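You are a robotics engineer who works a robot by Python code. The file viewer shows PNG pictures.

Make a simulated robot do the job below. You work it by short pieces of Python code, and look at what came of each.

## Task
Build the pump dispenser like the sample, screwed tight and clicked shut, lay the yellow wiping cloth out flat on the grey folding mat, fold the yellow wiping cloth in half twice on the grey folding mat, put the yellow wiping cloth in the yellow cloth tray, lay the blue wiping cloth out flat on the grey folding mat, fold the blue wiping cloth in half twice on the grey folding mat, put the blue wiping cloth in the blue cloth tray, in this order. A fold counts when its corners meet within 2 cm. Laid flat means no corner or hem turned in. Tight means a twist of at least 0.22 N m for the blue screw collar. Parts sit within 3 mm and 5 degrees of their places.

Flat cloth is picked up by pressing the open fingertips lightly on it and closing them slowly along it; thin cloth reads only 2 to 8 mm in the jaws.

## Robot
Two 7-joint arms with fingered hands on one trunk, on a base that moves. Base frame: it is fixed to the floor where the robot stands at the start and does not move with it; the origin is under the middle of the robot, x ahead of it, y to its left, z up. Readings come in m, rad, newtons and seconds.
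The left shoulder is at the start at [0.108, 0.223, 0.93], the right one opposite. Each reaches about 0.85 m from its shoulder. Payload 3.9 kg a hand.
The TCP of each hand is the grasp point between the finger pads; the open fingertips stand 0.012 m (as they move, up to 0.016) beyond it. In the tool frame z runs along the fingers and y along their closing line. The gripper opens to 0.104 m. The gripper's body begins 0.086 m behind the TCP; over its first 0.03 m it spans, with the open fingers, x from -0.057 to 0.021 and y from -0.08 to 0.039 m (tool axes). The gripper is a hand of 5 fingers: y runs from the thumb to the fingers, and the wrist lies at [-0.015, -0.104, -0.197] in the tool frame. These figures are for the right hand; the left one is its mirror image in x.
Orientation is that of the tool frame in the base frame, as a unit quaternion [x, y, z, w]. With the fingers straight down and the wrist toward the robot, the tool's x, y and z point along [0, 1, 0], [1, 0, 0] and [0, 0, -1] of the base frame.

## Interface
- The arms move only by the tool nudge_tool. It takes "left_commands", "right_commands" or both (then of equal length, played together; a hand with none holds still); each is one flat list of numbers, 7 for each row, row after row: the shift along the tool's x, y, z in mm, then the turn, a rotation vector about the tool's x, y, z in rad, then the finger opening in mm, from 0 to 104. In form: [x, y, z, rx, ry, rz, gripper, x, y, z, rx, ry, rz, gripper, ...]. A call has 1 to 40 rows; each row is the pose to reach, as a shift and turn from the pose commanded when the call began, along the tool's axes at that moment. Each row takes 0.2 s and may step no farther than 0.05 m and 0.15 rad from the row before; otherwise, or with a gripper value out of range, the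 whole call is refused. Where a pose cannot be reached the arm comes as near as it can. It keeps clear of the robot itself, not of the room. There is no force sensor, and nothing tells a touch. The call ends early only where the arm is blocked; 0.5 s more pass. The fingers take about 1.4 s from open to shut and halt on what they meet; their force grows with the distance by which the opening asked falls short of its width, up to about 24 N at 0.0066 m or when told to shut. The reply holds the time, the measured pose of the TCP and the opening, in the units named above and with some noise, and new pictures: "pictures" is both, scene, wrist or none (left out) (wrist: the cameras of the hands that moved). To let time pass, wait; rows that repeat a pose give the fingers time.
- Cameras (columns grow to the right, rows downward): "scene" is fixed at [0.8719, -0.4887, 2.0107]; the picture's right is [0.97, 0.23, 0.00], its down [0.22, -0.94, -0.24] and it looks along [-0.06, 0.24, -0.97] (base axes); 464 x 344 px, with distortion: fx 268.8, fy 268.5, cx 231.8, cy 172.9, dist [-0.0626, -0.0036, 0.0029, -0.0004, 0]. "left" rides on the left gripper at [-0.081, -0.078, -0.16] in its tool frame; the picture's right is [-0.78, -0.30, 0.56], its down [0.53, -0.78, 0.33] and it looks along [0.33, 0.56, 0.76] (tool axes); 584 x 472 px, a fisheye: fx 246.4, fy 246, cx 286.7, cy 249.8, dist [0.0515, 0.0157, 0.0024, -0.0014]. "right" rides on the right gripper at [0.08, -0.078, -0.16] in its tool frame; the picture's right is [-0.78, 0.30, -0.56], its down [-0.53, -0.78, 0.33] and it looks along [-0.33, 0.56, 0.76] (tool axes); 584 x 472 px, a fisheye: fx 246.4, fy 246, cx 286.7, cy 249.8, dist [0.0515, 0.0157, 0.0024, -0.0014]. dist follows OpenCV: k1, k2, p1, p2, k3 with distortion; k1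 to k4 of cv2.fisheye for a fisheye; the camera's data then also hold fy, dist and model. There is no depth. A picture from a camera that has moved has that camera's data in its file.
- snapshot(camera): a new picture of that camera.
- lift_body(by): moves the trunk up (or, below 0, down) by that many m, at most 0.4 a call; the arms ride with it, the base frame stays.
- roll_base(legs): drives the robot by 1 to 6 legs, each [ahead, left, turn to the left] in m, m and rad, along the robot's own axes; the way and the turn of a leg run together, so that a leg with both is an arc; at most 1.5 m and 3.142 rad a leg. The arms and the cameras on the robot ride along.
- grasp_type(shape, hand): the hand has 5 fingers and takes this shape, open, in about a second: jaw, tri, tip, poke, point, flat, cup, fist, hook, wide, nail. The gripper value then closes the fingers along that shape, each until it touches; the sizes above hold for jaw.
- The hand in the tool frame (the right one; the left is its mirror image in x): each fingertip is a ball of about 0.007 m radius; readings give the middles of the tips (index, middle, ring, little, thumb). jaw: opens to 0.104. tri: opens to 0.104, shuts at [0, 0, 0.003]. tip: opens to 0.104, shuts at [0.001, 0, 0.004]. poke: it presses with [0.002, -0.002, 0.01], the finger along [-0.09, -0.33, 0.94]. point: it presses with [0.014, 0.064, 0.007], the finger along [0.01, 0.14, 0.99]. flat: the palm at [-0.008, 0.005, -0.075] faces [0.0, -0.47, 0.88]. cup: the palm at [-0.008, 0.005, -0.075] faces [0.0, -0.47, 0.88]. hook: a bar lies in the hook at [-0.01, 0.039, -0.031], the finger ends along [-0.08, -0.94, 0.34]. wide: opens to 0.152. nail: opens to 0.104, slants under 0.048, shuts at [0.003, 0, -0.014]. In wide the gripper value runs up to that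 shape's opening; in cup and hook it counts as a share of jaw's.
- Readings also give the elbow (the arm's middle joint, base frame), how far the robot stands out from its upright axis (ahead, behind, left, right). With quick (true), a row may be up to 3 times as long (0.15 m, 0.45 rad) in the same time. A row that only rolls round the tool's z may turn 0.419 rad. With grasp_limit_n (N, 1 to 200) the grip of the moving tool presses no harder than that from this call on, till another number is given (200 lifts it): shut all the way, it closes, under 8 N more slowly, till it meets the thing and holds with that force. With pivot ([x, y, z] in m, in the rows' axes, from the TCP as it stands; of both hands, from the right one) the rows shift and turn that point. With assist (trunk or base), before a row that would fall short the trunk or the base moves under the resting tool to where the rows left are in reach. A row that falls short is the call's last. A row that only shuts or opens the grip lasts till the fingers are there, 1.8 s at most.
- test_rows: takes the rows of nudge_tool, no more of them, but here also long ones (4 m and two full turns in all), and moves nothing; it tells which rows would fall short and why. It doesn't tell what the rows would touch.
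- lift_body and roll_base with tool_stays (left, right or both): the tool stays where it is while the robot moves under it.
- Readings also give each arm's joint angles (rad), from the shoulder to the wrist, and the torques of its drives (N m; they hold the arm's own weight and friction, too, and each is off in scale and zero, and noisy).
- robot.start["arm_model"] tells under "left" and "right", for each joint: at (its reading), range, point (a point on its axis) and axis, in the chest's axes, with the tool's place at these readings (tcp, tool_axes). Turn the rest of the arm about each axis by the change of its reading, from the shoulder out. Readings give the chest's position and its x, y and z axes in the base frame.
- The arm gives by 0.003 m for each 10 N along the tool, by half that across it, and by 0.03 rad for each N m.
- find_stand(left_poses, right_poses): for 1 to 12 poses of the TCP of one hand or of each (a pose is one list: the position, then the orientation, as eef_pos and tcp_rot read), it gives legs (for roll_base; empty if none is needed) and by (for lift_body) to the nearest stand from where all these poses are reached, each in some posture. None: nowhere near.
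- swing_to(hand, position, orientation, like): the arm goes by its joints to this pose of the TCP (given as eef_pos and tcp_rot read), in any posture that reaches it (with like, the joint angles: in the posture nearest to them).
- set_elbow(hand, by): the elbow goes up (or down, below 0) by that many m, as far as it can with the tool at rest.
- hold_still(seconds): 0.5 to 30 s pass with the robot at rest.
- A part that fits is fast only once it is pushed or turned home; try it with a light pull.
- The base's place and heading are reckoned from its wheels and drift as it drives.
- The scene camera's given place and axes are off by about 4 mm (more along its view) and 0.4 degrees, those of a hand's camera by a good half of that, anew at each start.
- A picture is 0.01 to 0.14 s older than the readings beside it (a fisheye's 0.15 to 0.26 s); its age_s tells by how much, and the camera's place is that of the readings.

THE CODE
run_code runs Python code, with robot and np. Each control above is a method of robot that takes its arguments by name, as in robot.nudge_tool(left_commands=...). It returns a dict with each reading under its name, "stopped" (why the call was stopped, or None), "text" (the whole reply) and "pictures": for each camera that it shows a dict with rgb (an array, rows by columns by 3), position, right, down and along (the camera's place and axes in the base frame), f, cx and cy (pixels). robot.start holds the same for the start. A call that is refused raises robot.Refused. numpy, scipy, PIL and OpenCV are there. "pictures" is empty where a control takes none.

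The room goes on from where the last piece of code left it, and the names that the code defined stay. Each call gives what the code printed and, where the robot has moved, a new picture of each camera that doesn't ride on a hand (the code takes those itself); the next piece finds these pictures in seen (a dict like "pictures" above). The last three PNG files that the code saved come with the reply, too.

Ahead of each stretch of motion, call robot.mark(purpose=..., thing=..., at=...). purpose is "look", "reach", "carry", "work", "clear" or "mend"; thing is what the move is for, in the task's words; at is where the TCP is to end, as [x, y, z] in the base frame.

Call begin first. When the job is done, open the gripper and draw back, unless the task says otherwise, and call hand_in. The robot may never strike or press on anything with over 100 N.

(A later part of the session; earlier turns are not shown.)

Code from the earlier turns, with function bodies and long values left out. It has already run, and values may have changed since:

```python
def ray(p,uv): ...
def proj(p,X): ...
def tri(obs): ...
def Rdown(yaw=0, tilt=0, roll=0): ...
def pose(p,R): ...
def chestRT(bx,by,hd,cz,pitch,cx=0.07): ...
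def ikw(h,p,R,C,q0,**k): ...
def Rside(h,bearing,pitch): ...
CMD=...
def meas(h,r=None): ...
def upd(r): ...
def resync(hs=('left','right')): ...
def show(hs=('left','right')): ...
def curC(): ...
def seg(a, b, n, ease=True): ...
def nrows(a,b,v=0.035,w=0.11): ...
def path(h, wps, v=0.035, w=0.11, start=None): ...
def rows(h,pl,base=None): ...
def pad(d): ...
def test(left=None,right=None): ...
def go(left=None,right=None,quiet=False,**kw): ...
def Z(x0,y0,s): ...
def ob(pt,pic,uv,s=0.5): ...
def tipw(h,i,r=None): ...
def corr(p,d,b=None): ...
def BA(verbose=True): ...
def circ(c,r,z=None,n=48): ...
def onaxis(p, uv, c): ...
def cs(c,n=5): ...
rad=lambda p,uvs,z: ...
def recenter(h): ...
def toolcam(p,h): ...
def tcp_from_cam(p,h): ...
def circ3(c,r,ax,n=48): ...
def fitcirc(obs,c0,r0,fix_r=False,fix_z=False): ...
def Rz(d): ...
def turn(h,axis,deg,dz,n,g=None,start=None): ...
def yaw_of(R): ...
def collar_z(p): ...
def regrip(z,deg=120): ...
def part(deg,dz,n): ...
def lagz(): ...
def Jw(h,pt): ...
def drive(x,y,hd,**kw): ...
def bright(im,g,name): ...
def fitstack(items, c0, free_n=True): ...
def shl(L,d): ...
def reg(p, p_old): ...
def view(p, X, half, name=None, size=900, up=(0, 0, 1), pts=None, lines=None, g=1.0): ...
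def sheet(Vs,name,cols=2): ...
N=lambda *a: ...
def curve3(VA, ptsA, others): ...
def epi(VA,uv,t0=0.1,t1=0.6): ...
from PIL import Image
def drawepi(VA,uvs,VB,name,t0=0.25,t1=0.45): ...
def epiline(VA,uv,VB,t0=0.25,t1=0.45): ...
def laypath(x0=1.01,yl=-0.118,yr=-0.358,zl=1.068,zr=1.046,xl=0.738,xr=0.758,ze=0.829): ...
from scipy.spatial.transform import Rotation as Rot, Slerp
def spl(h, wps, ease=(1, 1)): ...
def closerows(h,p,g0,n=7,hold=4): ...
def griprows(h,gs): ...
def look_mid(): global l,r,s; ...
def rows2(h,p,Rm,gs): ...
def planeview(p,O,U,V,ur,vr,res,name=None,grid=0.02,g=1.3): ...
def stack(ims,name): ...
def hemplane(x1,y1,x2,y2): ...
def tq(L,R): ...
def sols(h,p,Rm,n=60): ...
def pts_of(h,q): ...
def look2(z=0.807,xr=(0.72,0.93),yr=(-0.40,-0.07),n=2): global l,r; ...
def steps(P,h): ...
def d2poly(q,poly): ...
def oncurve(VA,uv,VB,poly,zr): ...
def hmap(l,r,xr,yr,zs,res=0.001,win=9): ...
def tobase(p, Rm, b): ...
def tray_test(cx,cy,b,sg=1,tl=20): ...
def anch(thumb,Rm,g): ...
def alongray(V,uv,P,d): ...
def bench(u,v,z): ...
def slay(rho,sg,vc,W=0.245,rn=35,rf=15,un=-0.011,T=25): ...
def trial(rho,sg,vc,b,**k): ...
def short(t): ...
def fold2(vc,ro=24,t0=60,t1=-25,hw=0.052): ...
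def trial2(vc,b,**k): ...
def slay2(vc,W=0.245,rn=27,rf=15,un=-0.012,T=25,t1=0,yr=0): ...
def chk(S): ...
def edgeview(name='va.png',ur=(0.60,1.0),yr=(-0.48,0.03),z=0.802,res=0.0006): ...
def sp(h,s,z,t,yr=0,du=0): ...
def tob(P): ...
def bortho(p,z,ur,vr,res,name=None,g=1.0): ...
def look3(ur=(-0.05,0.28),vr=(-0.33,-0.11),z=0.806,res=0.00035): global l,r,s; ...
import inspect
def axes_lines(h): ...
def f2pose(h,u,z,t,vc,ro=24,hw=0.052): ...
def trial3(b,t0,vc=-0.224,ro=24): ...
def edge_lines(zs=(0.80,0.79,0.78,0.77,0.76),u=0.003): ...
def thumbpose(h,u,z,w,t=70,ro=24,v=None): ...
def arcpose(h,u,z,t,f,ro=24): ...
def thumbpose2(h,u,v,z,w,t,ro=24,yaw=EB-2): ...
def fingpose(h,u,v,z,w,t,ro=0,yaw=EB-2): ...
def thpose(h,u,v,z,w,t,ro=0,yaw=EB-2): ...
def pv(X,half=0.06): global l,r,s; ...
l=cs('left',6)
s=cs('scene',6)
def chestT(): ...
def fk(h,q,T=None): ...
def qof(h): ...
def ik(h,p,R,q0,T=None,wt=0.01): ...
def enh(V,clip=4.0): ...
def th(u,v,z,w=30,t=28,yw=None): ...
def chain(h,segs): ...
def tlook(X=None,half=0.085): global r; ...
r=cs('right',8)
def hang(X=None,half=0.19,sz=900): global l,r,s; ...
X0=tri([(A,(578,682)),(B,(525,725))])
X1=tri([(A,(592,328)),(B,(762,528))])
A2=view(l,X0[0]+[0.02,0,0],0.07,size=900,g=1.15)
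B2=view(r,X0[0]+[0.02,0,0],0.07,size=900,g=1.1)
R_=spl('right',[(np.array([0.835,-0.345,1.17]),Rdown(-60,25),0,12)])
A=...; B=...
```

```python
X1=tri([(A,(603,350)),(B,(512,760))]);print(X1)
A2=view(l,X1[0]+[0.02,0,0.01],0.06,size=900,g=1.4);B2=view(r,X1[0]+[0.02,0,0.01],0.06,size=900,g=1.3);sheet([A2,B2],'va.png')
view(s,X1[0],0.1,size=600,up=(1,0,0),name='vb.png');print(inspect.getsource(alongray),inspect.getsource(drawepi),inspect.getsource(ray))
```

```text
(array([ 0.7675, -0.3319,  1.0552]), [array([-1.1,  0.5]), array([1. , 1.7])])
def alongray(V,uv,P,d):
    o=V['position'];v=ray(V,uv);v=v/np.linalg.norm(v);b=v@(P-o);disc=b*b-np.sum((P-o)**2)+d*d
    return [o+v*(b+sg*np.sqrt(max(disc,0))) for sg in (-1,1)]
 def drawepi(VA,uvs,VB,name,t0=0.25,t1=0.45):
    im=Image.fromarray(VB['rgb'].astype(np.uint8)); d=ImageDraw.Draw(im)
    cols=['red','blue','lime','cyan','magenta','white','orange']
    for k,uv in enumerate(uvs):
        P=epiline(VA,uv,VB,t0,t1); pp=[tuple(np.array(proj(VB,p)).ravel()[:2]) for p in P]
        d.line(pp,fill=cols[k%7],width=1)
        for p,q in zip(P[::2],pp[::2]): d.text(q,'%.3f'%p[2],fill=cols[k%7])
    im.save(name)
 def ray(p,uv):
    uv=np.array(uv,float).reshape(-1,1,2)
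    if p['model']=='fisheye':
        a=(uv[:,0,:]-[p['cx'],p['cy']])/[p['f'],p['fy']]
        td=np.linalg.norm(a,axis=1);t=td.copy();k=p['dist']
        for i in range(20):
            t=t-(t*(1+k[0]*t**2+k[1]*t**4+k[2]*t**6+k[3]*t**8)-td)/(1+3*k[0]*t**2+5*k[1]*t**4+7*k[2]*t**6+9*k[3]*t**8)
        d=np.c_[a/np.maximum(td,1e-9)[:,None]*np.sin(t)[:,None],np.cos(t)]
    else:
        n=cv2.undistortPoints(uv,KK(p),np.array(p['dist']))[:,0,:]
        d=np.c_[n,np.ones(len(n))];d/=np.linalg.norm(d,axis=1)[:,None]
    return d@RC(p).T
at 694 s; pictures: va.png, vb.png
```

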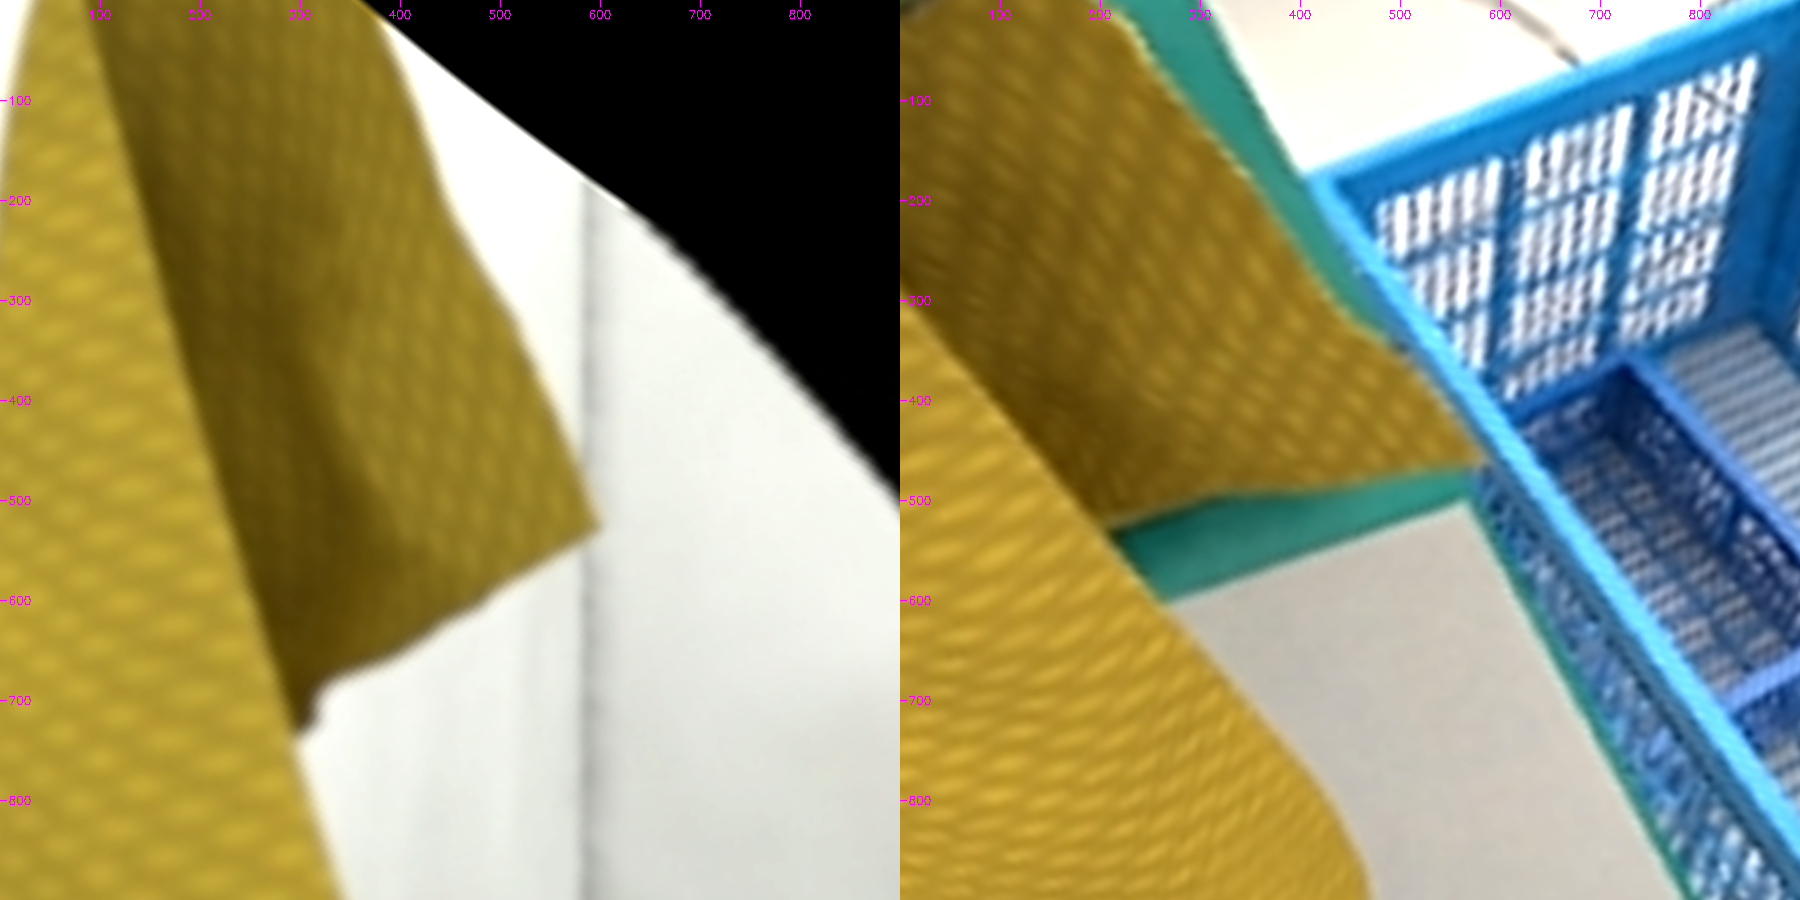

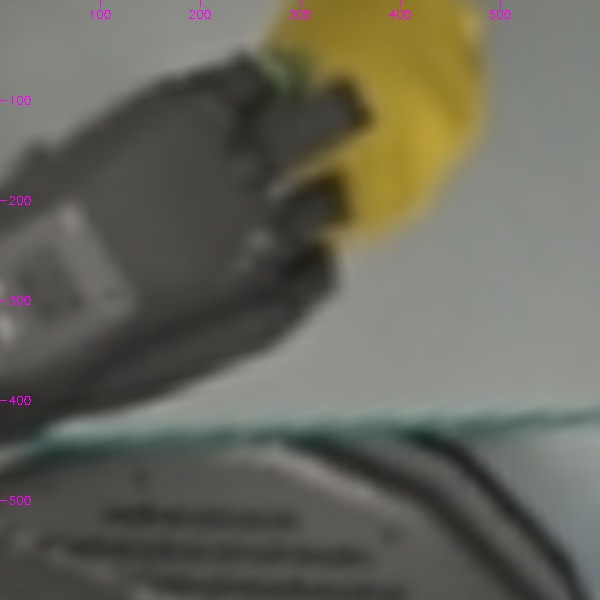

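```python
def nrm(v): v=np.array(v,float).ravel();return v/np.linalg.norm(v)
def edge3(A,a0,a1,B,b0,b1,X):
    d=nrm(np.cross(np.cross(ray(A,a0)[0],ray(A,a1)[0]),np.cross(ray(B,b0)[0],ray(B,b1)[0])))
    if (proj(A,[X+d*0.02])[0]-proj(A,[X])[0])@(np.array(a1)-a0)<0: d=-d
    return d
def cornerframe(A,a,B,b):
    X,res=tri([(A,a[0]),(B,b[0])]);e1=edge3(A,a[0],a[1],B,b[0],b[1],X);e2=edge3(A,a[0],a[2],B,b[0],b[2],X)
    print('tip',X.round(4),np.round(res,1).tolist(),'e1',e1.round(2),'e2',e2.round(2),'angle',np.degrees(np.arccos(e1@e2)).round(0),'n',nrm(np.cross(e1,e2)).round(2));return X,e1,e2
X,e1,e2=cornerframe(A2,[(598,527),(515,320),(400,657)],B2,[(587,465),(475,340),(380,490)])
def pinchR(h,etop,eside,a=25):
    # tool z runs a degrees from the side edge toward the top edge; top edge on the index side
    n=nrm(np.cross(etop,eside));d=nrm(etop+eside);t=nrm(etop-eside);b=np.radians(45-a)
    z=d*np.cos(b)-t*np.sin(b);xi=t*np.cos(b)+d*np.sin(b);x=xi if h=='right' else -xi
    return np.c_[x,np.cross(z,x),z]
for top,side in ((e1,e2),(e2,e1)):
    Rm=pinchR('left',top,side,30);print(Rm.round(2).T)
```

```text
tip [ 0.7672 -0.3306  1.0555] [[-5.7, 2.9], [4.1, -4.3]] e1 [ 0.49 -0.59  0.65] e2 [ 0.75 -0.47 -0.47] angle 70.0 n [0.61 0.76 0.23]
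[[ 0.03  0.27 -0.96]
 [ 0.61  0.76  0.23]
 [ 0.79 -0.59 -0.14]]
[[-0.42  0.07  0.91]
 [-0.61 -0.76 -0.23]
 [ 0.67 -0.65  0.36]]
at 694 s; pictures: none, as the robot has not moved
```

```python
RL=pinchR('left',e1,e2,30);d=nrm(e1+e2);PL=X+0.016*d-0.0035*RL[:,2]
pre=PL-0.045*RL[:,2]
L_=spl('left',[(np.array([0.735,-0.22,1.01]),Rot.from_matrix(CMD['left'][1]).__class__.from_matrix(Rside('left',-48,14)).as_matrix(),34,5),(pre,RL,28,5)])
print(steps(L_,'left'));t_=tq(L_+[[PL,RL,28]],None);print(t_)
if t_.startswith('every'):
    go(L_,None)
    l=cs('left',5);r=cs('right',5)
    A2=view(l,X+0.01*d,0.05,size=900,g=1.4);B2=view(r,X+0.01*d,0.05,size=900,g=1.3);sheet([A2,B2],'va.png')
```

```text
(np.float64(0.02906236729544435), 0.07060373248488608)
every row is in reach
left [ 0.741  -0.3103  1.0639] err mm [ 0.   1.8 -0.3] rot [-0.004 -0.007 -0.008] w 0.0284 q [ 0.63 -0.13 -1.49  1.74 -0.99 -1.66  2.58] tau [8.54, -6.03, 4.11, 5.51, -1.03, 0.56, -0.02] elb [0.5436, 0.0273, 0.9835]
t 700.0 base [0.3439, -0.1332, -0.011] chest [0.3161, -0.1325, 1.2435]
at 702 s; pictures: scene, va.png
```

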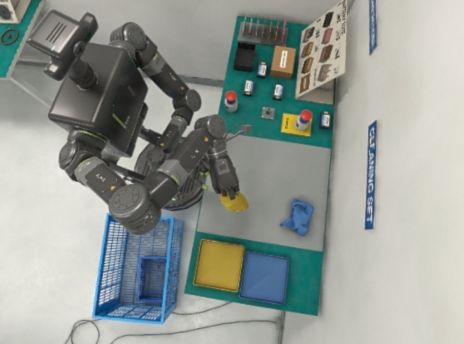

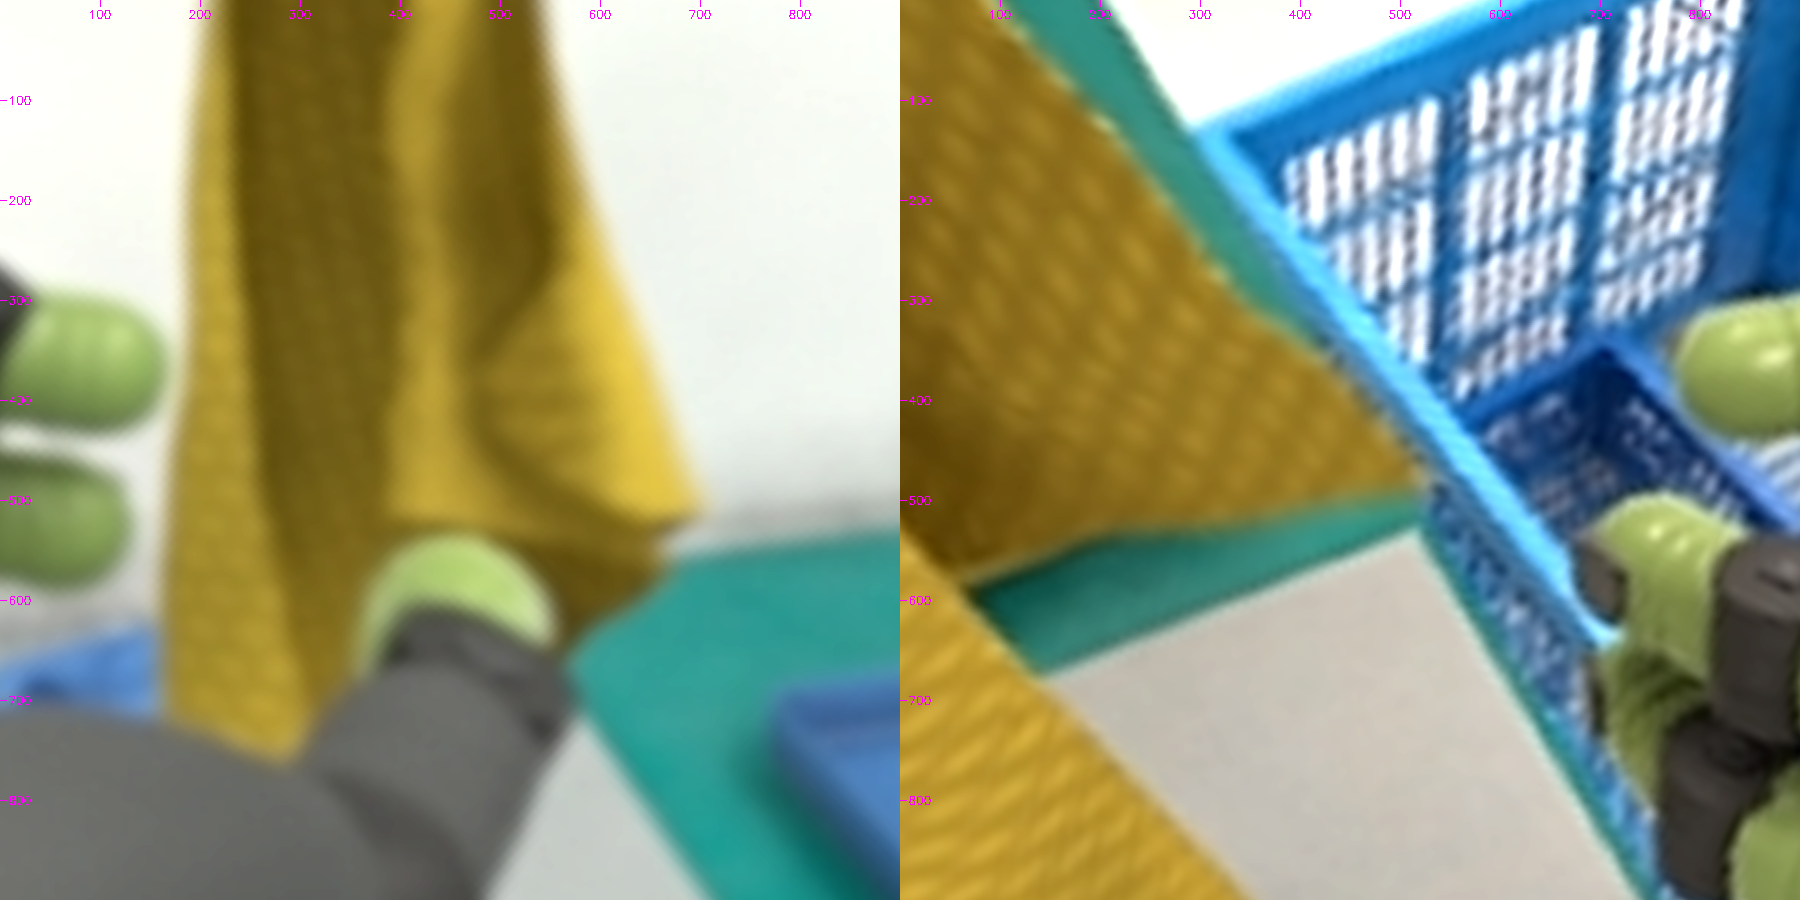

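```python
X_,res=tri([(A2,(392,525)),(B2,(525,485))]);print(X_,res)
X=(X+X_)/2 if np.linalg.norm(X-X_)<0.006 else X_
PL=X+0.015*d-0.0035*RL[:,2]+[0,-0.0015,0.0005]
L_=chain('left',[[(PL,RL,22,5)],[(PL,RL,0,3),(PL,RL,0,2)]])
go(L_,None,grasp_limit_n=9)
l=cs('left',4);r=cs('right',4)
A2=view(l,X+0.01*d,0.05,size=900,g=1.4);B2=view(r,X+0.01*d,0.05,size=900,g=1.3);sheet([A2,B2],'va.png')
```

```text
[ 0.7677 -0.3305  1.0522] [array([11.9, -8.6]), array([ 5.8, 13. ])]
left [ 0.7751 -0.3392  1.0568] err mm [-1.   0.5  0.3] rot [-0.006 -0.005 -0.004] w 0.0001 q [ 0.67 -0.2  -1.45  1.57 -0.95 -1.58  2.65] tau [9.81, -7.01, 3.8, 5.17, -1.1, 0.35, 0.03] elb [0.5525, 0.005, 0.9957]
t 708.3 base [0.3439, -0.1332, -0.011] chest [0.3163, -0.1325, 1.2439]
at 708 s; pictures: scene, va.png
```

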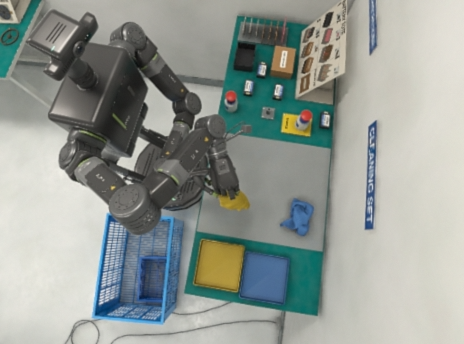

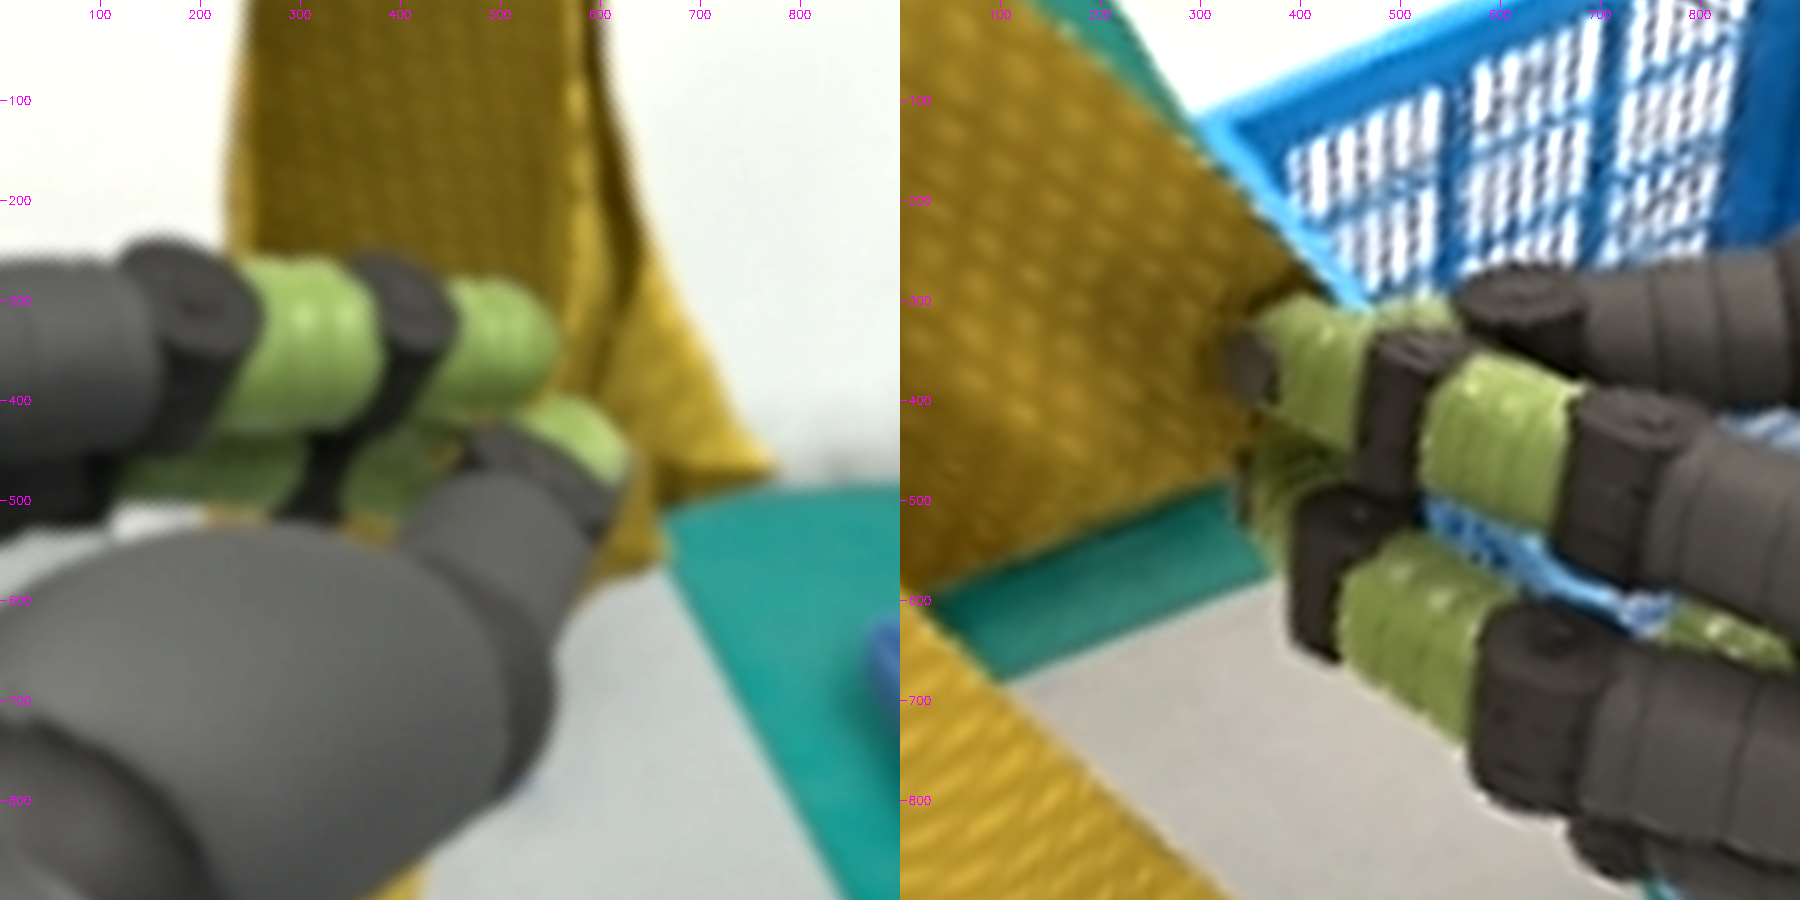

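```python
R_=chain('right',[[(None,None,26,2)],[(np.array([0.86,-0.40,1.19]),Rdown(-35,25,3),30,4),(np.array([0.85,-0.45,1.13]),Rdown(5,25,15),32,6),(np.array([0.80,-0.41,0.98]),Rside('right',50,22),36,10)]])
L_=spl('left',[(None,None,0,6),(np.array([0.80,-0.27,1.11]),Rdown(-18,52,-55),0,6),(np.array([0.83,-0.19,1.195]),Rdown(0,30,-15),0,10)])
print(steps(L_,'left'),steps(R_,'right'));t_=tq(L_,R_);print(t_)
def mind(L_,R_):
    d_=pad({'left':L_,'right':R_});m=[]
    pts=np.array([[0,0,0],[0,0,-0.06],[-0.02,-0.02,-0.1],[-0.015,-0.104,-0.197],[0.08,-0.078,-0.16]])
    for a,b in zip(d_['left'],d_['right']):
        Pa=a[0]+(pts*[-1,1,1])@a[1].T;Pb=b[0]+pts@b[1].T;m.append(np.linalg.norm(Pa[:,None]-Pb[None],axis=2).min())
    return np.round(m,3)
print(mind(L_,R_))
```

```text
(np.float64(0.020055654416747), 0.19983499286795392) (np.float64(0.020047612140427978), 0.13471755892402257)
every row is in reach
[0.128 0.128 0.136 0.148 0.161 0.169 0.17  0.168 0.168 0.172 0.18  0.188 0.194 0.202 0.213 0.227 0.242 0.259 0.276 0.29  0.297 0.297]
at 708 s; pictures: scene
```

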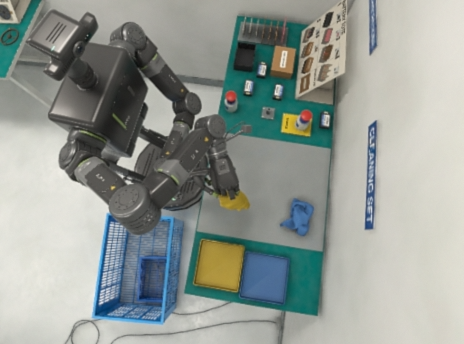

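```python
def midR(Ra,Rb,f): return Slerp([0,1],Rot.from_matrix(np.array([Ra,Rb])))(f).as_matrix()
Rf=Rdown(0,30,-15)
L_=spl('left',[(None,None,0,6),(np.array([0.80,-0.27,1.11]),midR(CMD['left'][1],Rf,0.4),0,6),(np.array([0.83,-0.19,1.195]),Rf,0,10)])
print(steps(L_,'left'));t_=tq(L_,R_);print(t_,mind(L_,R_).min())
if t_.startswith('every'):
    go(L_,R_);upd(robot.hold_still(seconds=1.5))
def hang2(h,half=0.21,sz=900):
    global l,r,s
    l=cs('left',4);r=cs('right',4)
    X=meas(h)[0]-[0,0,0.19];po,ph=(r,l) if h=='left' else (l,r)
    A=view(po,X,half,size=sz,g=1.15);B=view(ph,X,half*0.6,size=sz,g=1.15,up=(1,0,0));sheet([A,B],'va.png');return A,B
A,B=hang2('left')
```

```text
(np.float64(0.020055654416747), 0.07820139199431243)
every row is in reach 0.128
left [ 0.8289 -0.1881  1.1948] err mm [-1.1  1.9 -0.2] rot [ 0.002 -0.006 -0.001] w 0.0001 q [ 1.38  0.27 -1.17  2.05  0.35 -1.67  1.43] tau [14.31, 0.11, 6.7, 1.45, -1.14, 0.64, 0.1] elb [0.672, 0.1573, 1.1867]
right [ 0.8007 -0.4091  0.9784] err mm [ 0.7  0.9 -1.6] rot [-0.003 -0.001 -0.001] w 0.0355 q [ 0.17  1.3  -0.75  2.12 -0.51 -0.54  3.02] tau [7.36, 10.32, 6.68, 3.41, -0.55, -0.14, -0.01] elb [0.3794, -0.6669, 1.1445]
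t 714.8 base [0.3439, -0.1332, -0.011] chest [0.3158, -0.133, 1.2438]
at 718 s; pictures: scene, va.png
```

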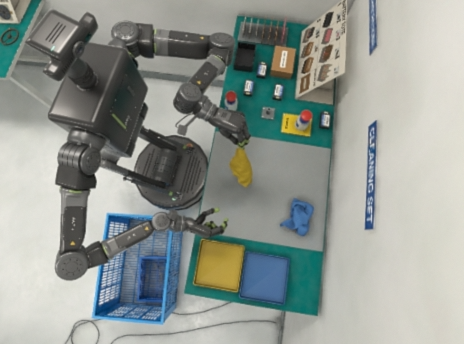

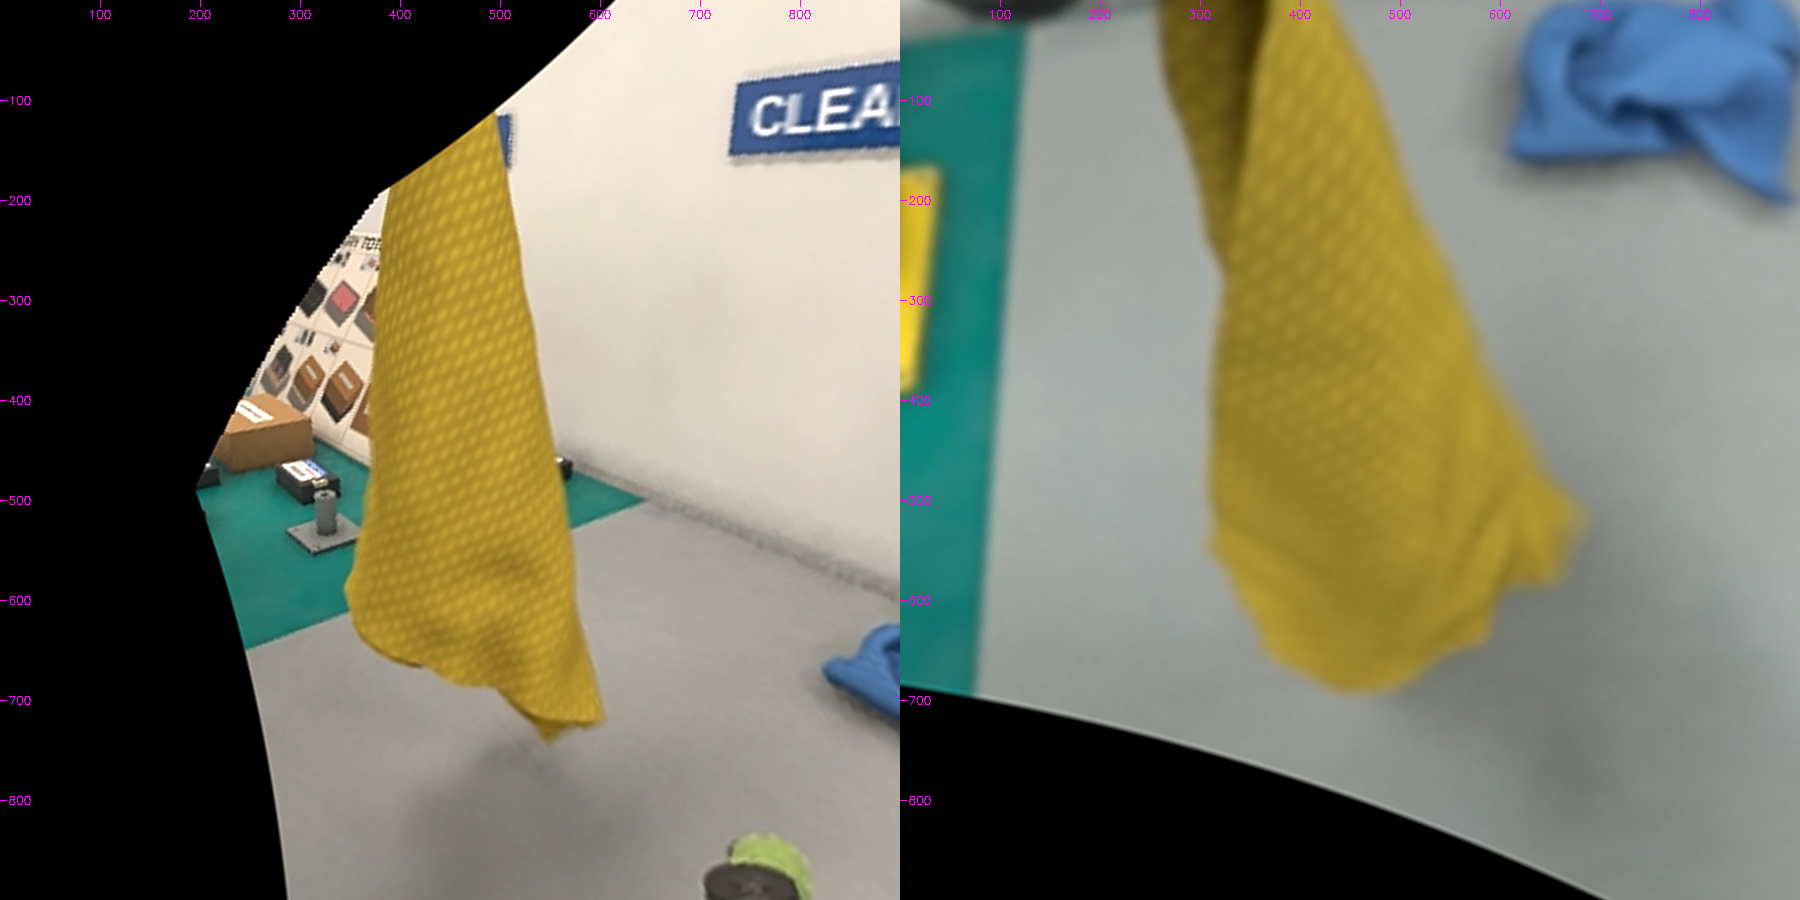

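```python
s=cs('scene',8);l=cs('left',6);r=cs('right',6)
X=np.array([0.82,-0.21,0.92])
A=view(r,X,0.10,size=620,g=1.15);B=view(l,X,0.10,size=620,g=1.25,up=(1,0,0));C=view(s,X+[0,0.02,0.04],0.14,size=620,up=(1,0,0));sheet([A,B,C],'va.png',3)
Image.fromarray(np.hstack([l['rgb'],r['rgb']])).save('vb.png');print(l['position'],r['position'])
```

```text
[ 0.6744 -0.2225  1.3069] [ 0.6631 -0.4479  1.1148]
at 718 s; pictures: va.png, vb.png
```

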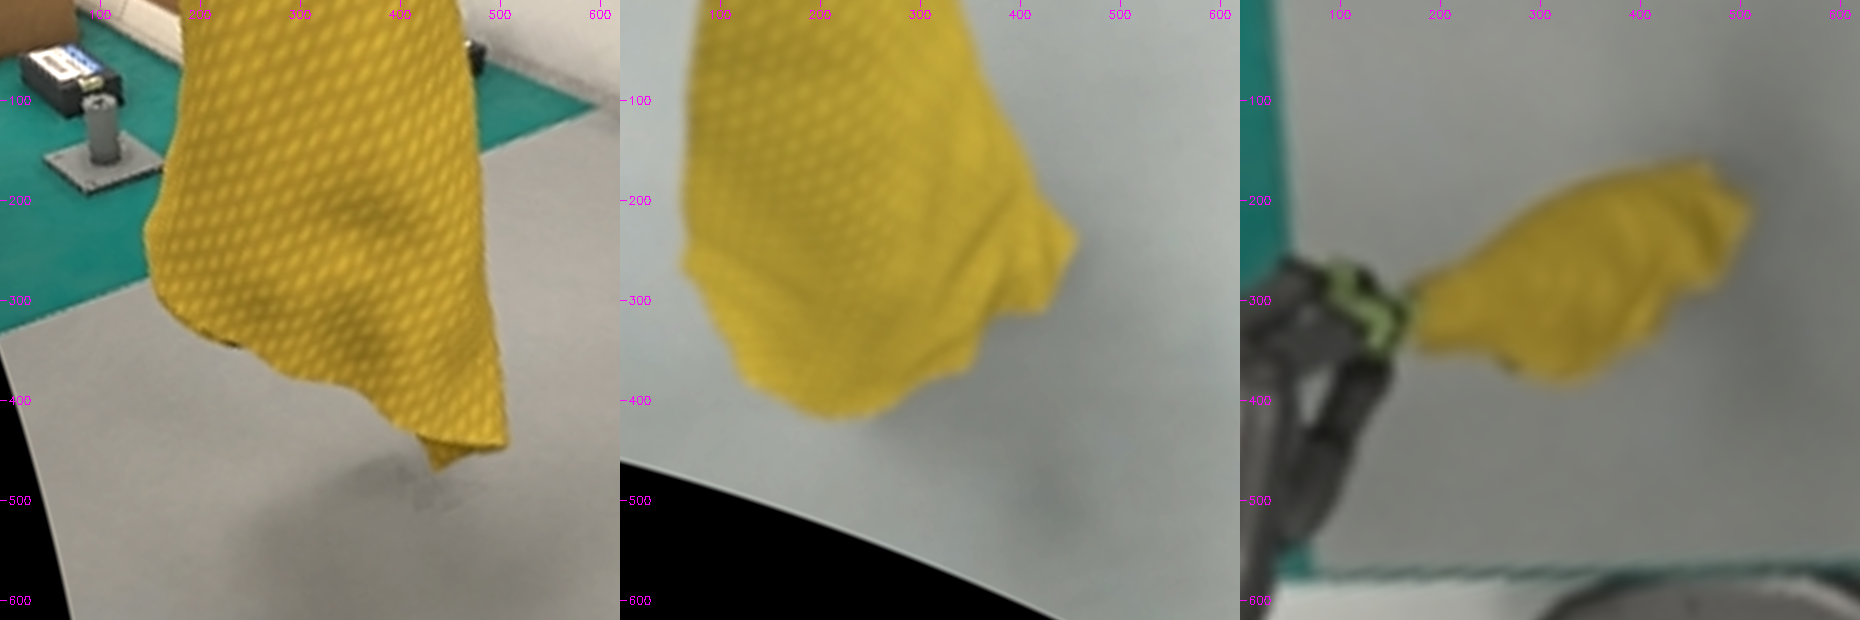

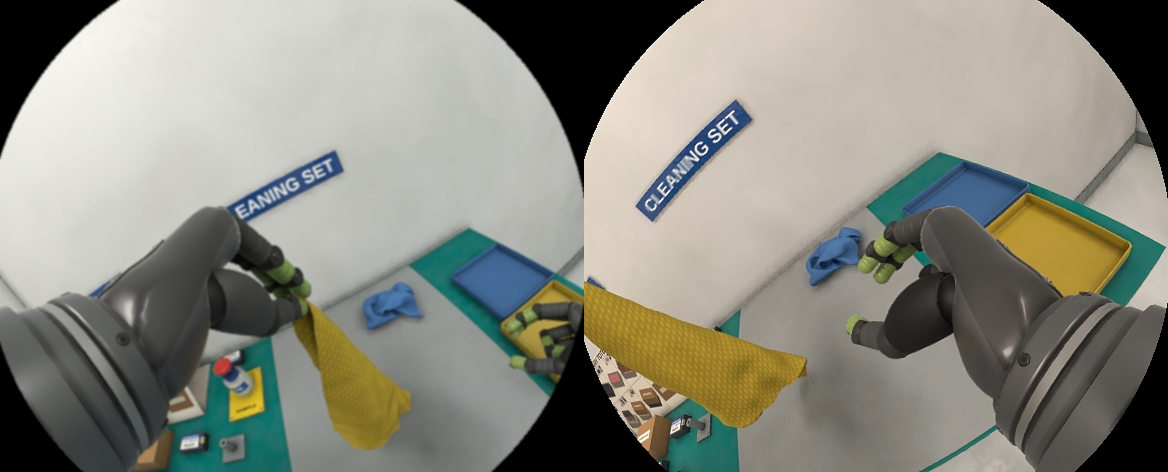

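```python
for yw in (-100,-120,-140):
    for t,ro,p in ((15,0,[0.80,-0.20,1.19]),(10,-15,[0.79,-0.18,1.19]),(0,0,[0.78,-0.18,1.19])):
        L_=spl('left',[(np.array(p),Rdown(yw,t,ro),0,20)]);print(yw,t,ro,tq(L_,None)[:170])
```

```text
-100 15 0 every row is in reach
-100 10 -15 every row is in reach
-100 0 0 every row is in reach
-120 15 0 every row is in reach
-120 10 -15 every row is in reach
-120 0 0 every row is in reach
-140 15 0 every row is in reach
-140 10 -15 left hand would fall short: row 20 (row 20: joint 5, 6 at its end (1 is at the shoulder); short by 0.001 m and 0.052 rad; no clear posture reaches the last pose from here
-140 0 0 every row is in reach
at 718 s; pictures: scene
```

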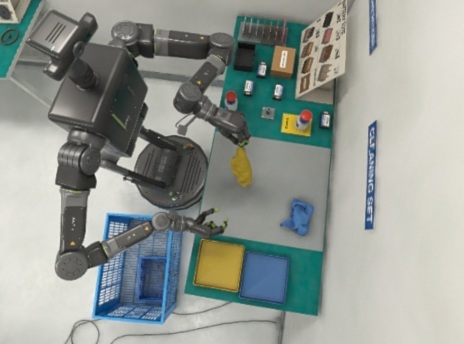

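```python
L_=spl('left',[(np.array([0.80,-0.20,1.19]),Rdown(-130,12,-5),0,18)]);t_=tq(L_,None);print(t_,steps(L_,'left'))
if t_.startswith('every'):
    go(L_,None);upd(robot.hold_still(seconds=1.5));A,B=hang2('left')
```

```text
every row is in reach (np.float64(0.002393486083265377), 0.12339873752397755)
left [ 0.7987 -0.1983  1.1908] err mm [-1.3  1.7  0.8] rot [-0.003 -0.004 -0.001] w 0.0001 q [ 1.6  -0.02 -1.04  0.74  2.09 -1.87 -1.24] tau [18.89, 0.51, 4.58, 2.49, 0.78, 0.28, 0.1] elb [0.6835, 0.0656, 1.2585]
t 722.0 base [0.3439, -0.1332, -0.011] chest [0.3153, -0.135, 1.2435]
at 724 s; pictures: scene, va.png
```

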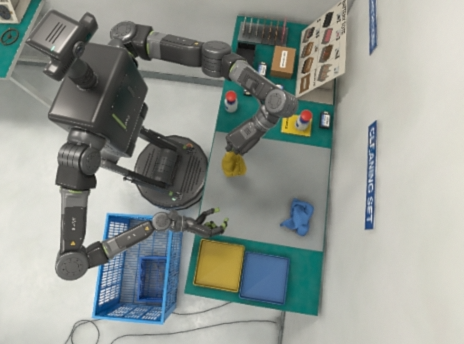

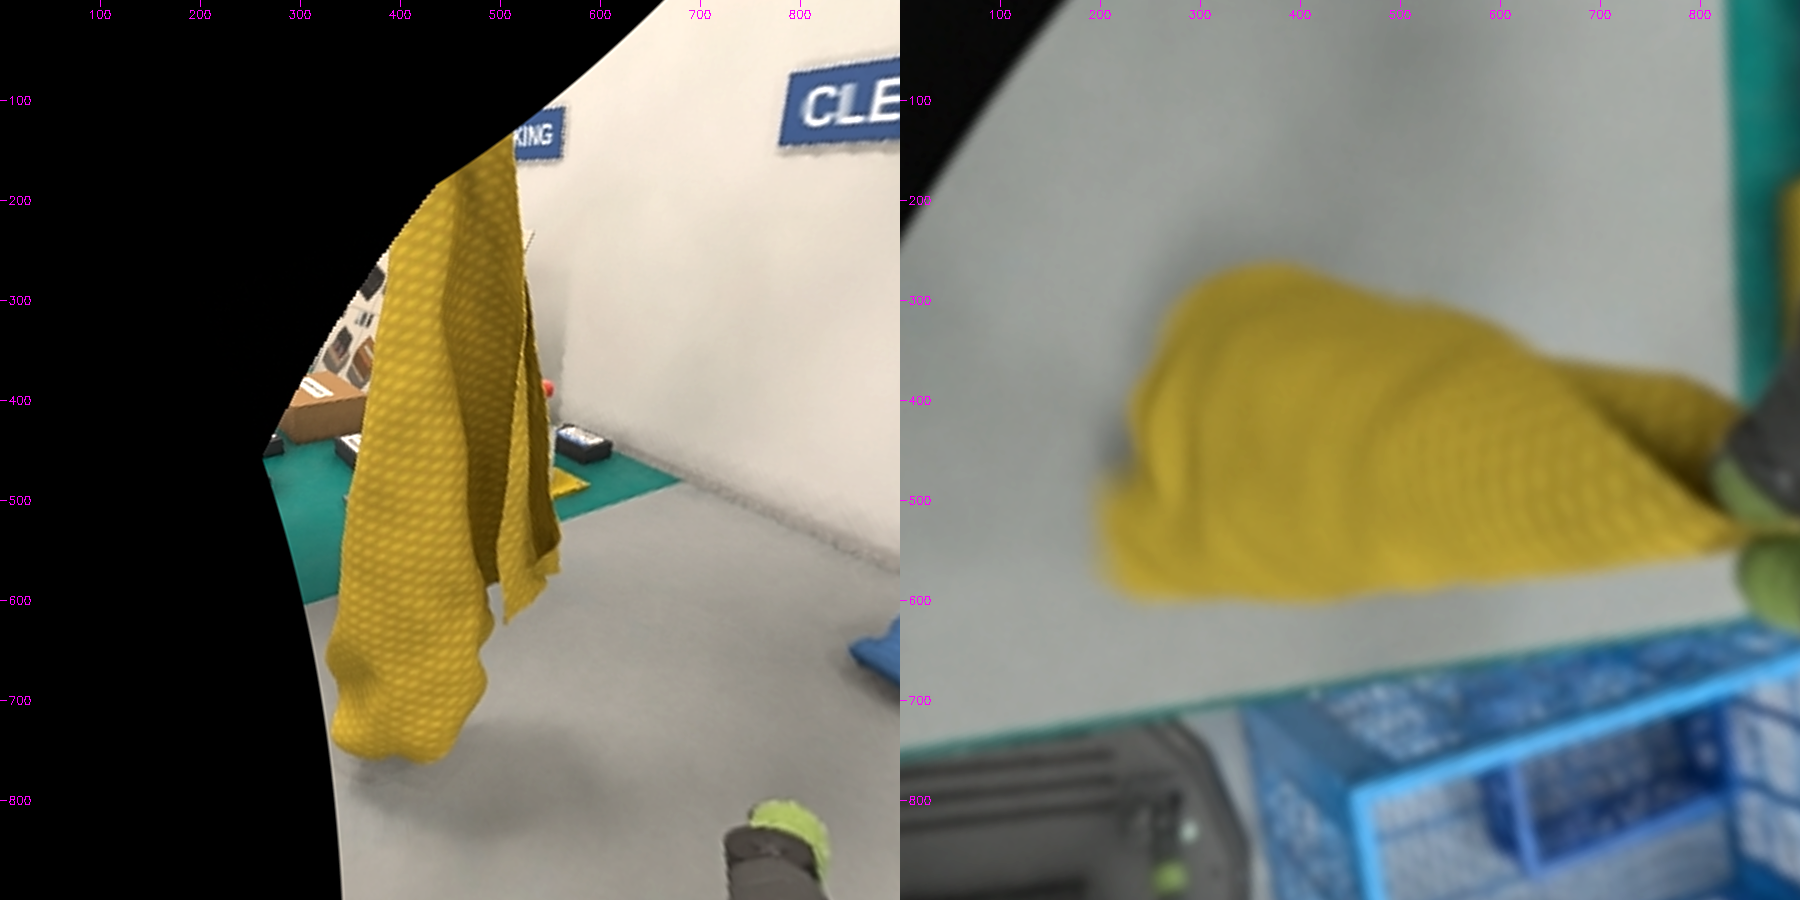

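```python
r=cs('right',10);s=cs('scene',8)
Xc=alongray(A,(508,622),meas('left')[0],0.258);print(Xc)
X=np.array([0.81,-0.215,0.95])
A=view(r,X,0.085,size=1000,g=1.2);C=view(s,X,0.10,size=800,up=(1,0,0));Image.fromarray(np.hstack([A['rgb'],np.pad(C['rgb'],((0,200),(0,0),(0,0)))])).save('va.png')
```

```text
[array([[ 0.6953, -0.4031,  1.073 ]]), array([[ 0.7994, -0.2506,  0.9381]])]
at 724 s; pictures: va.png
```

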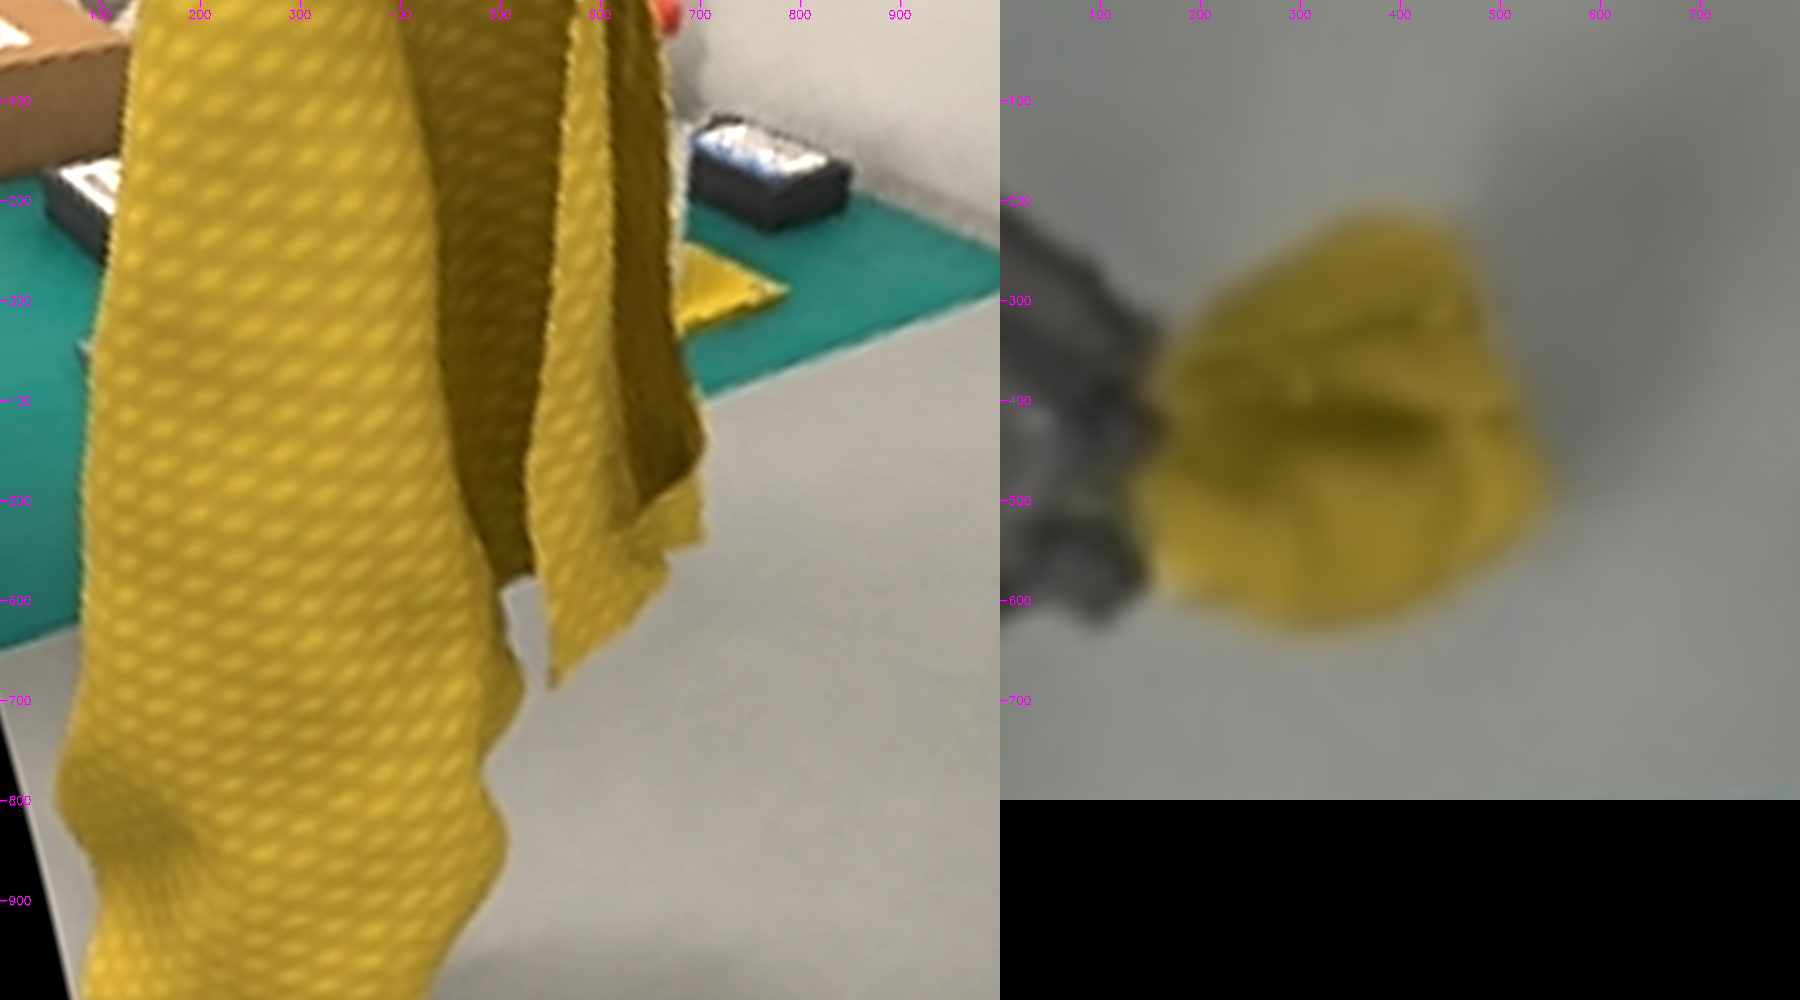

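```python
rP=r;Xc=np.array([0.7994,-0.2506,0.938])
for b,pt in ((50,0),(50,-15),(35,-15)):
    Rm=Rside('right',b,pt);R_=spl('right',[(Xc-0.06*Rm[:,2],Rm,28,8),(Xc+0.01*Rm[:,2],Rm,28,3)]);print(b,pt,tq(None,R_)[:200])
    for q0 in (qof('right'),np.array([0.2,0.5,-0.5,1.9,0.0,-0.7,1.9])):
        q,e=ik('right',Xc,Rm,q0);print('  ',q.round(2),round(e,4),fk('right',q)[2][3].round(3),fk('right',q)[2][5].round(3))
```

```text
50 0 every row is in reach
   [-0.16  0.34 -0.38  1.89 -1.18 -0.22  2.99] 0.001 [ 0.317 -0.46   0.933] [ 0.593 -0.335  0.923]
   [-0.22  0.16 -0.21  1.89 -0.14 -0.07  1.82] 0.0002 [ 0.298 -0.406  0.923] [ 0.593 -0.335  0.923]
50 -15 every row is in reach
   [-0.21 -0.02 -0.08  1.7  -0.49  0.33  2.19] 0.0005 [ 0.301 -0.348  0.919] [ 0.599 -0.327  0.873]
   [-0.19  0.1  -0.2   1.7   0.04  0.3   1.75] 0.0002 [ 0.306 -0.386  0.919] [ 0.599 -0.327  0.872]
35 -15 every row is in reach
   [-0.25 -0.35  0.06  1.69 -0.49  0.38  1.9 ] 0.0005 [ 0.292 -0.245  0.94 ] [ 0.587 -0.272  0.873]
   [-0.26 -0.22 -0.06  1.69 -0.02  0.34  1.51] 0.0003 [ 0.289 -0.283  0.929] [ 0.587 -0.272  0.872]
at 724 s; pictures: scene
```

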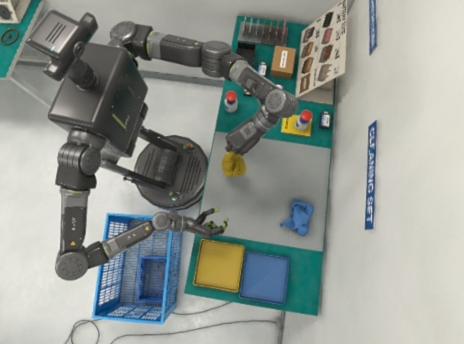

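```python
Rm=Rside('right',52,-2);R_=spl('right',[(Xc-0.062*Rm[:,2]+[0.008,-0.006,0.005],Rm,28,7)])
t_=tq(None,R_);print(t_,steps(R_,'right'))
if t_.startswith('every'):
    go(None,R_);r=cs('right',8)
    A=view(r,Xc+[0.01,0.01,0.015],0.05,size=900,g=1.25);B=view(rP,Xc+[0.01,0.01,0.015],0.05,size=900,g=1.25);sheet([A,B],'va.png')
```

```text
every row is in reach (np.float64(0.02221893255317592), 0.060044241304657145)
right [ 0.7684 -0.3036  0.9392] err mm [-0.9  1.8 -1.6] rot [-0.003  0.004 -0.006] w 0.0283 q [-0.33  0.3  -0.12  1.94 -0.77  0.07  2.6 ] tau [3.44, 3.76, 2.29, 7.17, -0.03, 0.62, 0.06] elb [0.265, -0.4457, 0.9418]
t 726.2 base [0.3439, -0.1332, -0.011] chest [0.3154, -0.1333, 1.2421]
at 726 s; pictures: scene, va.png
```

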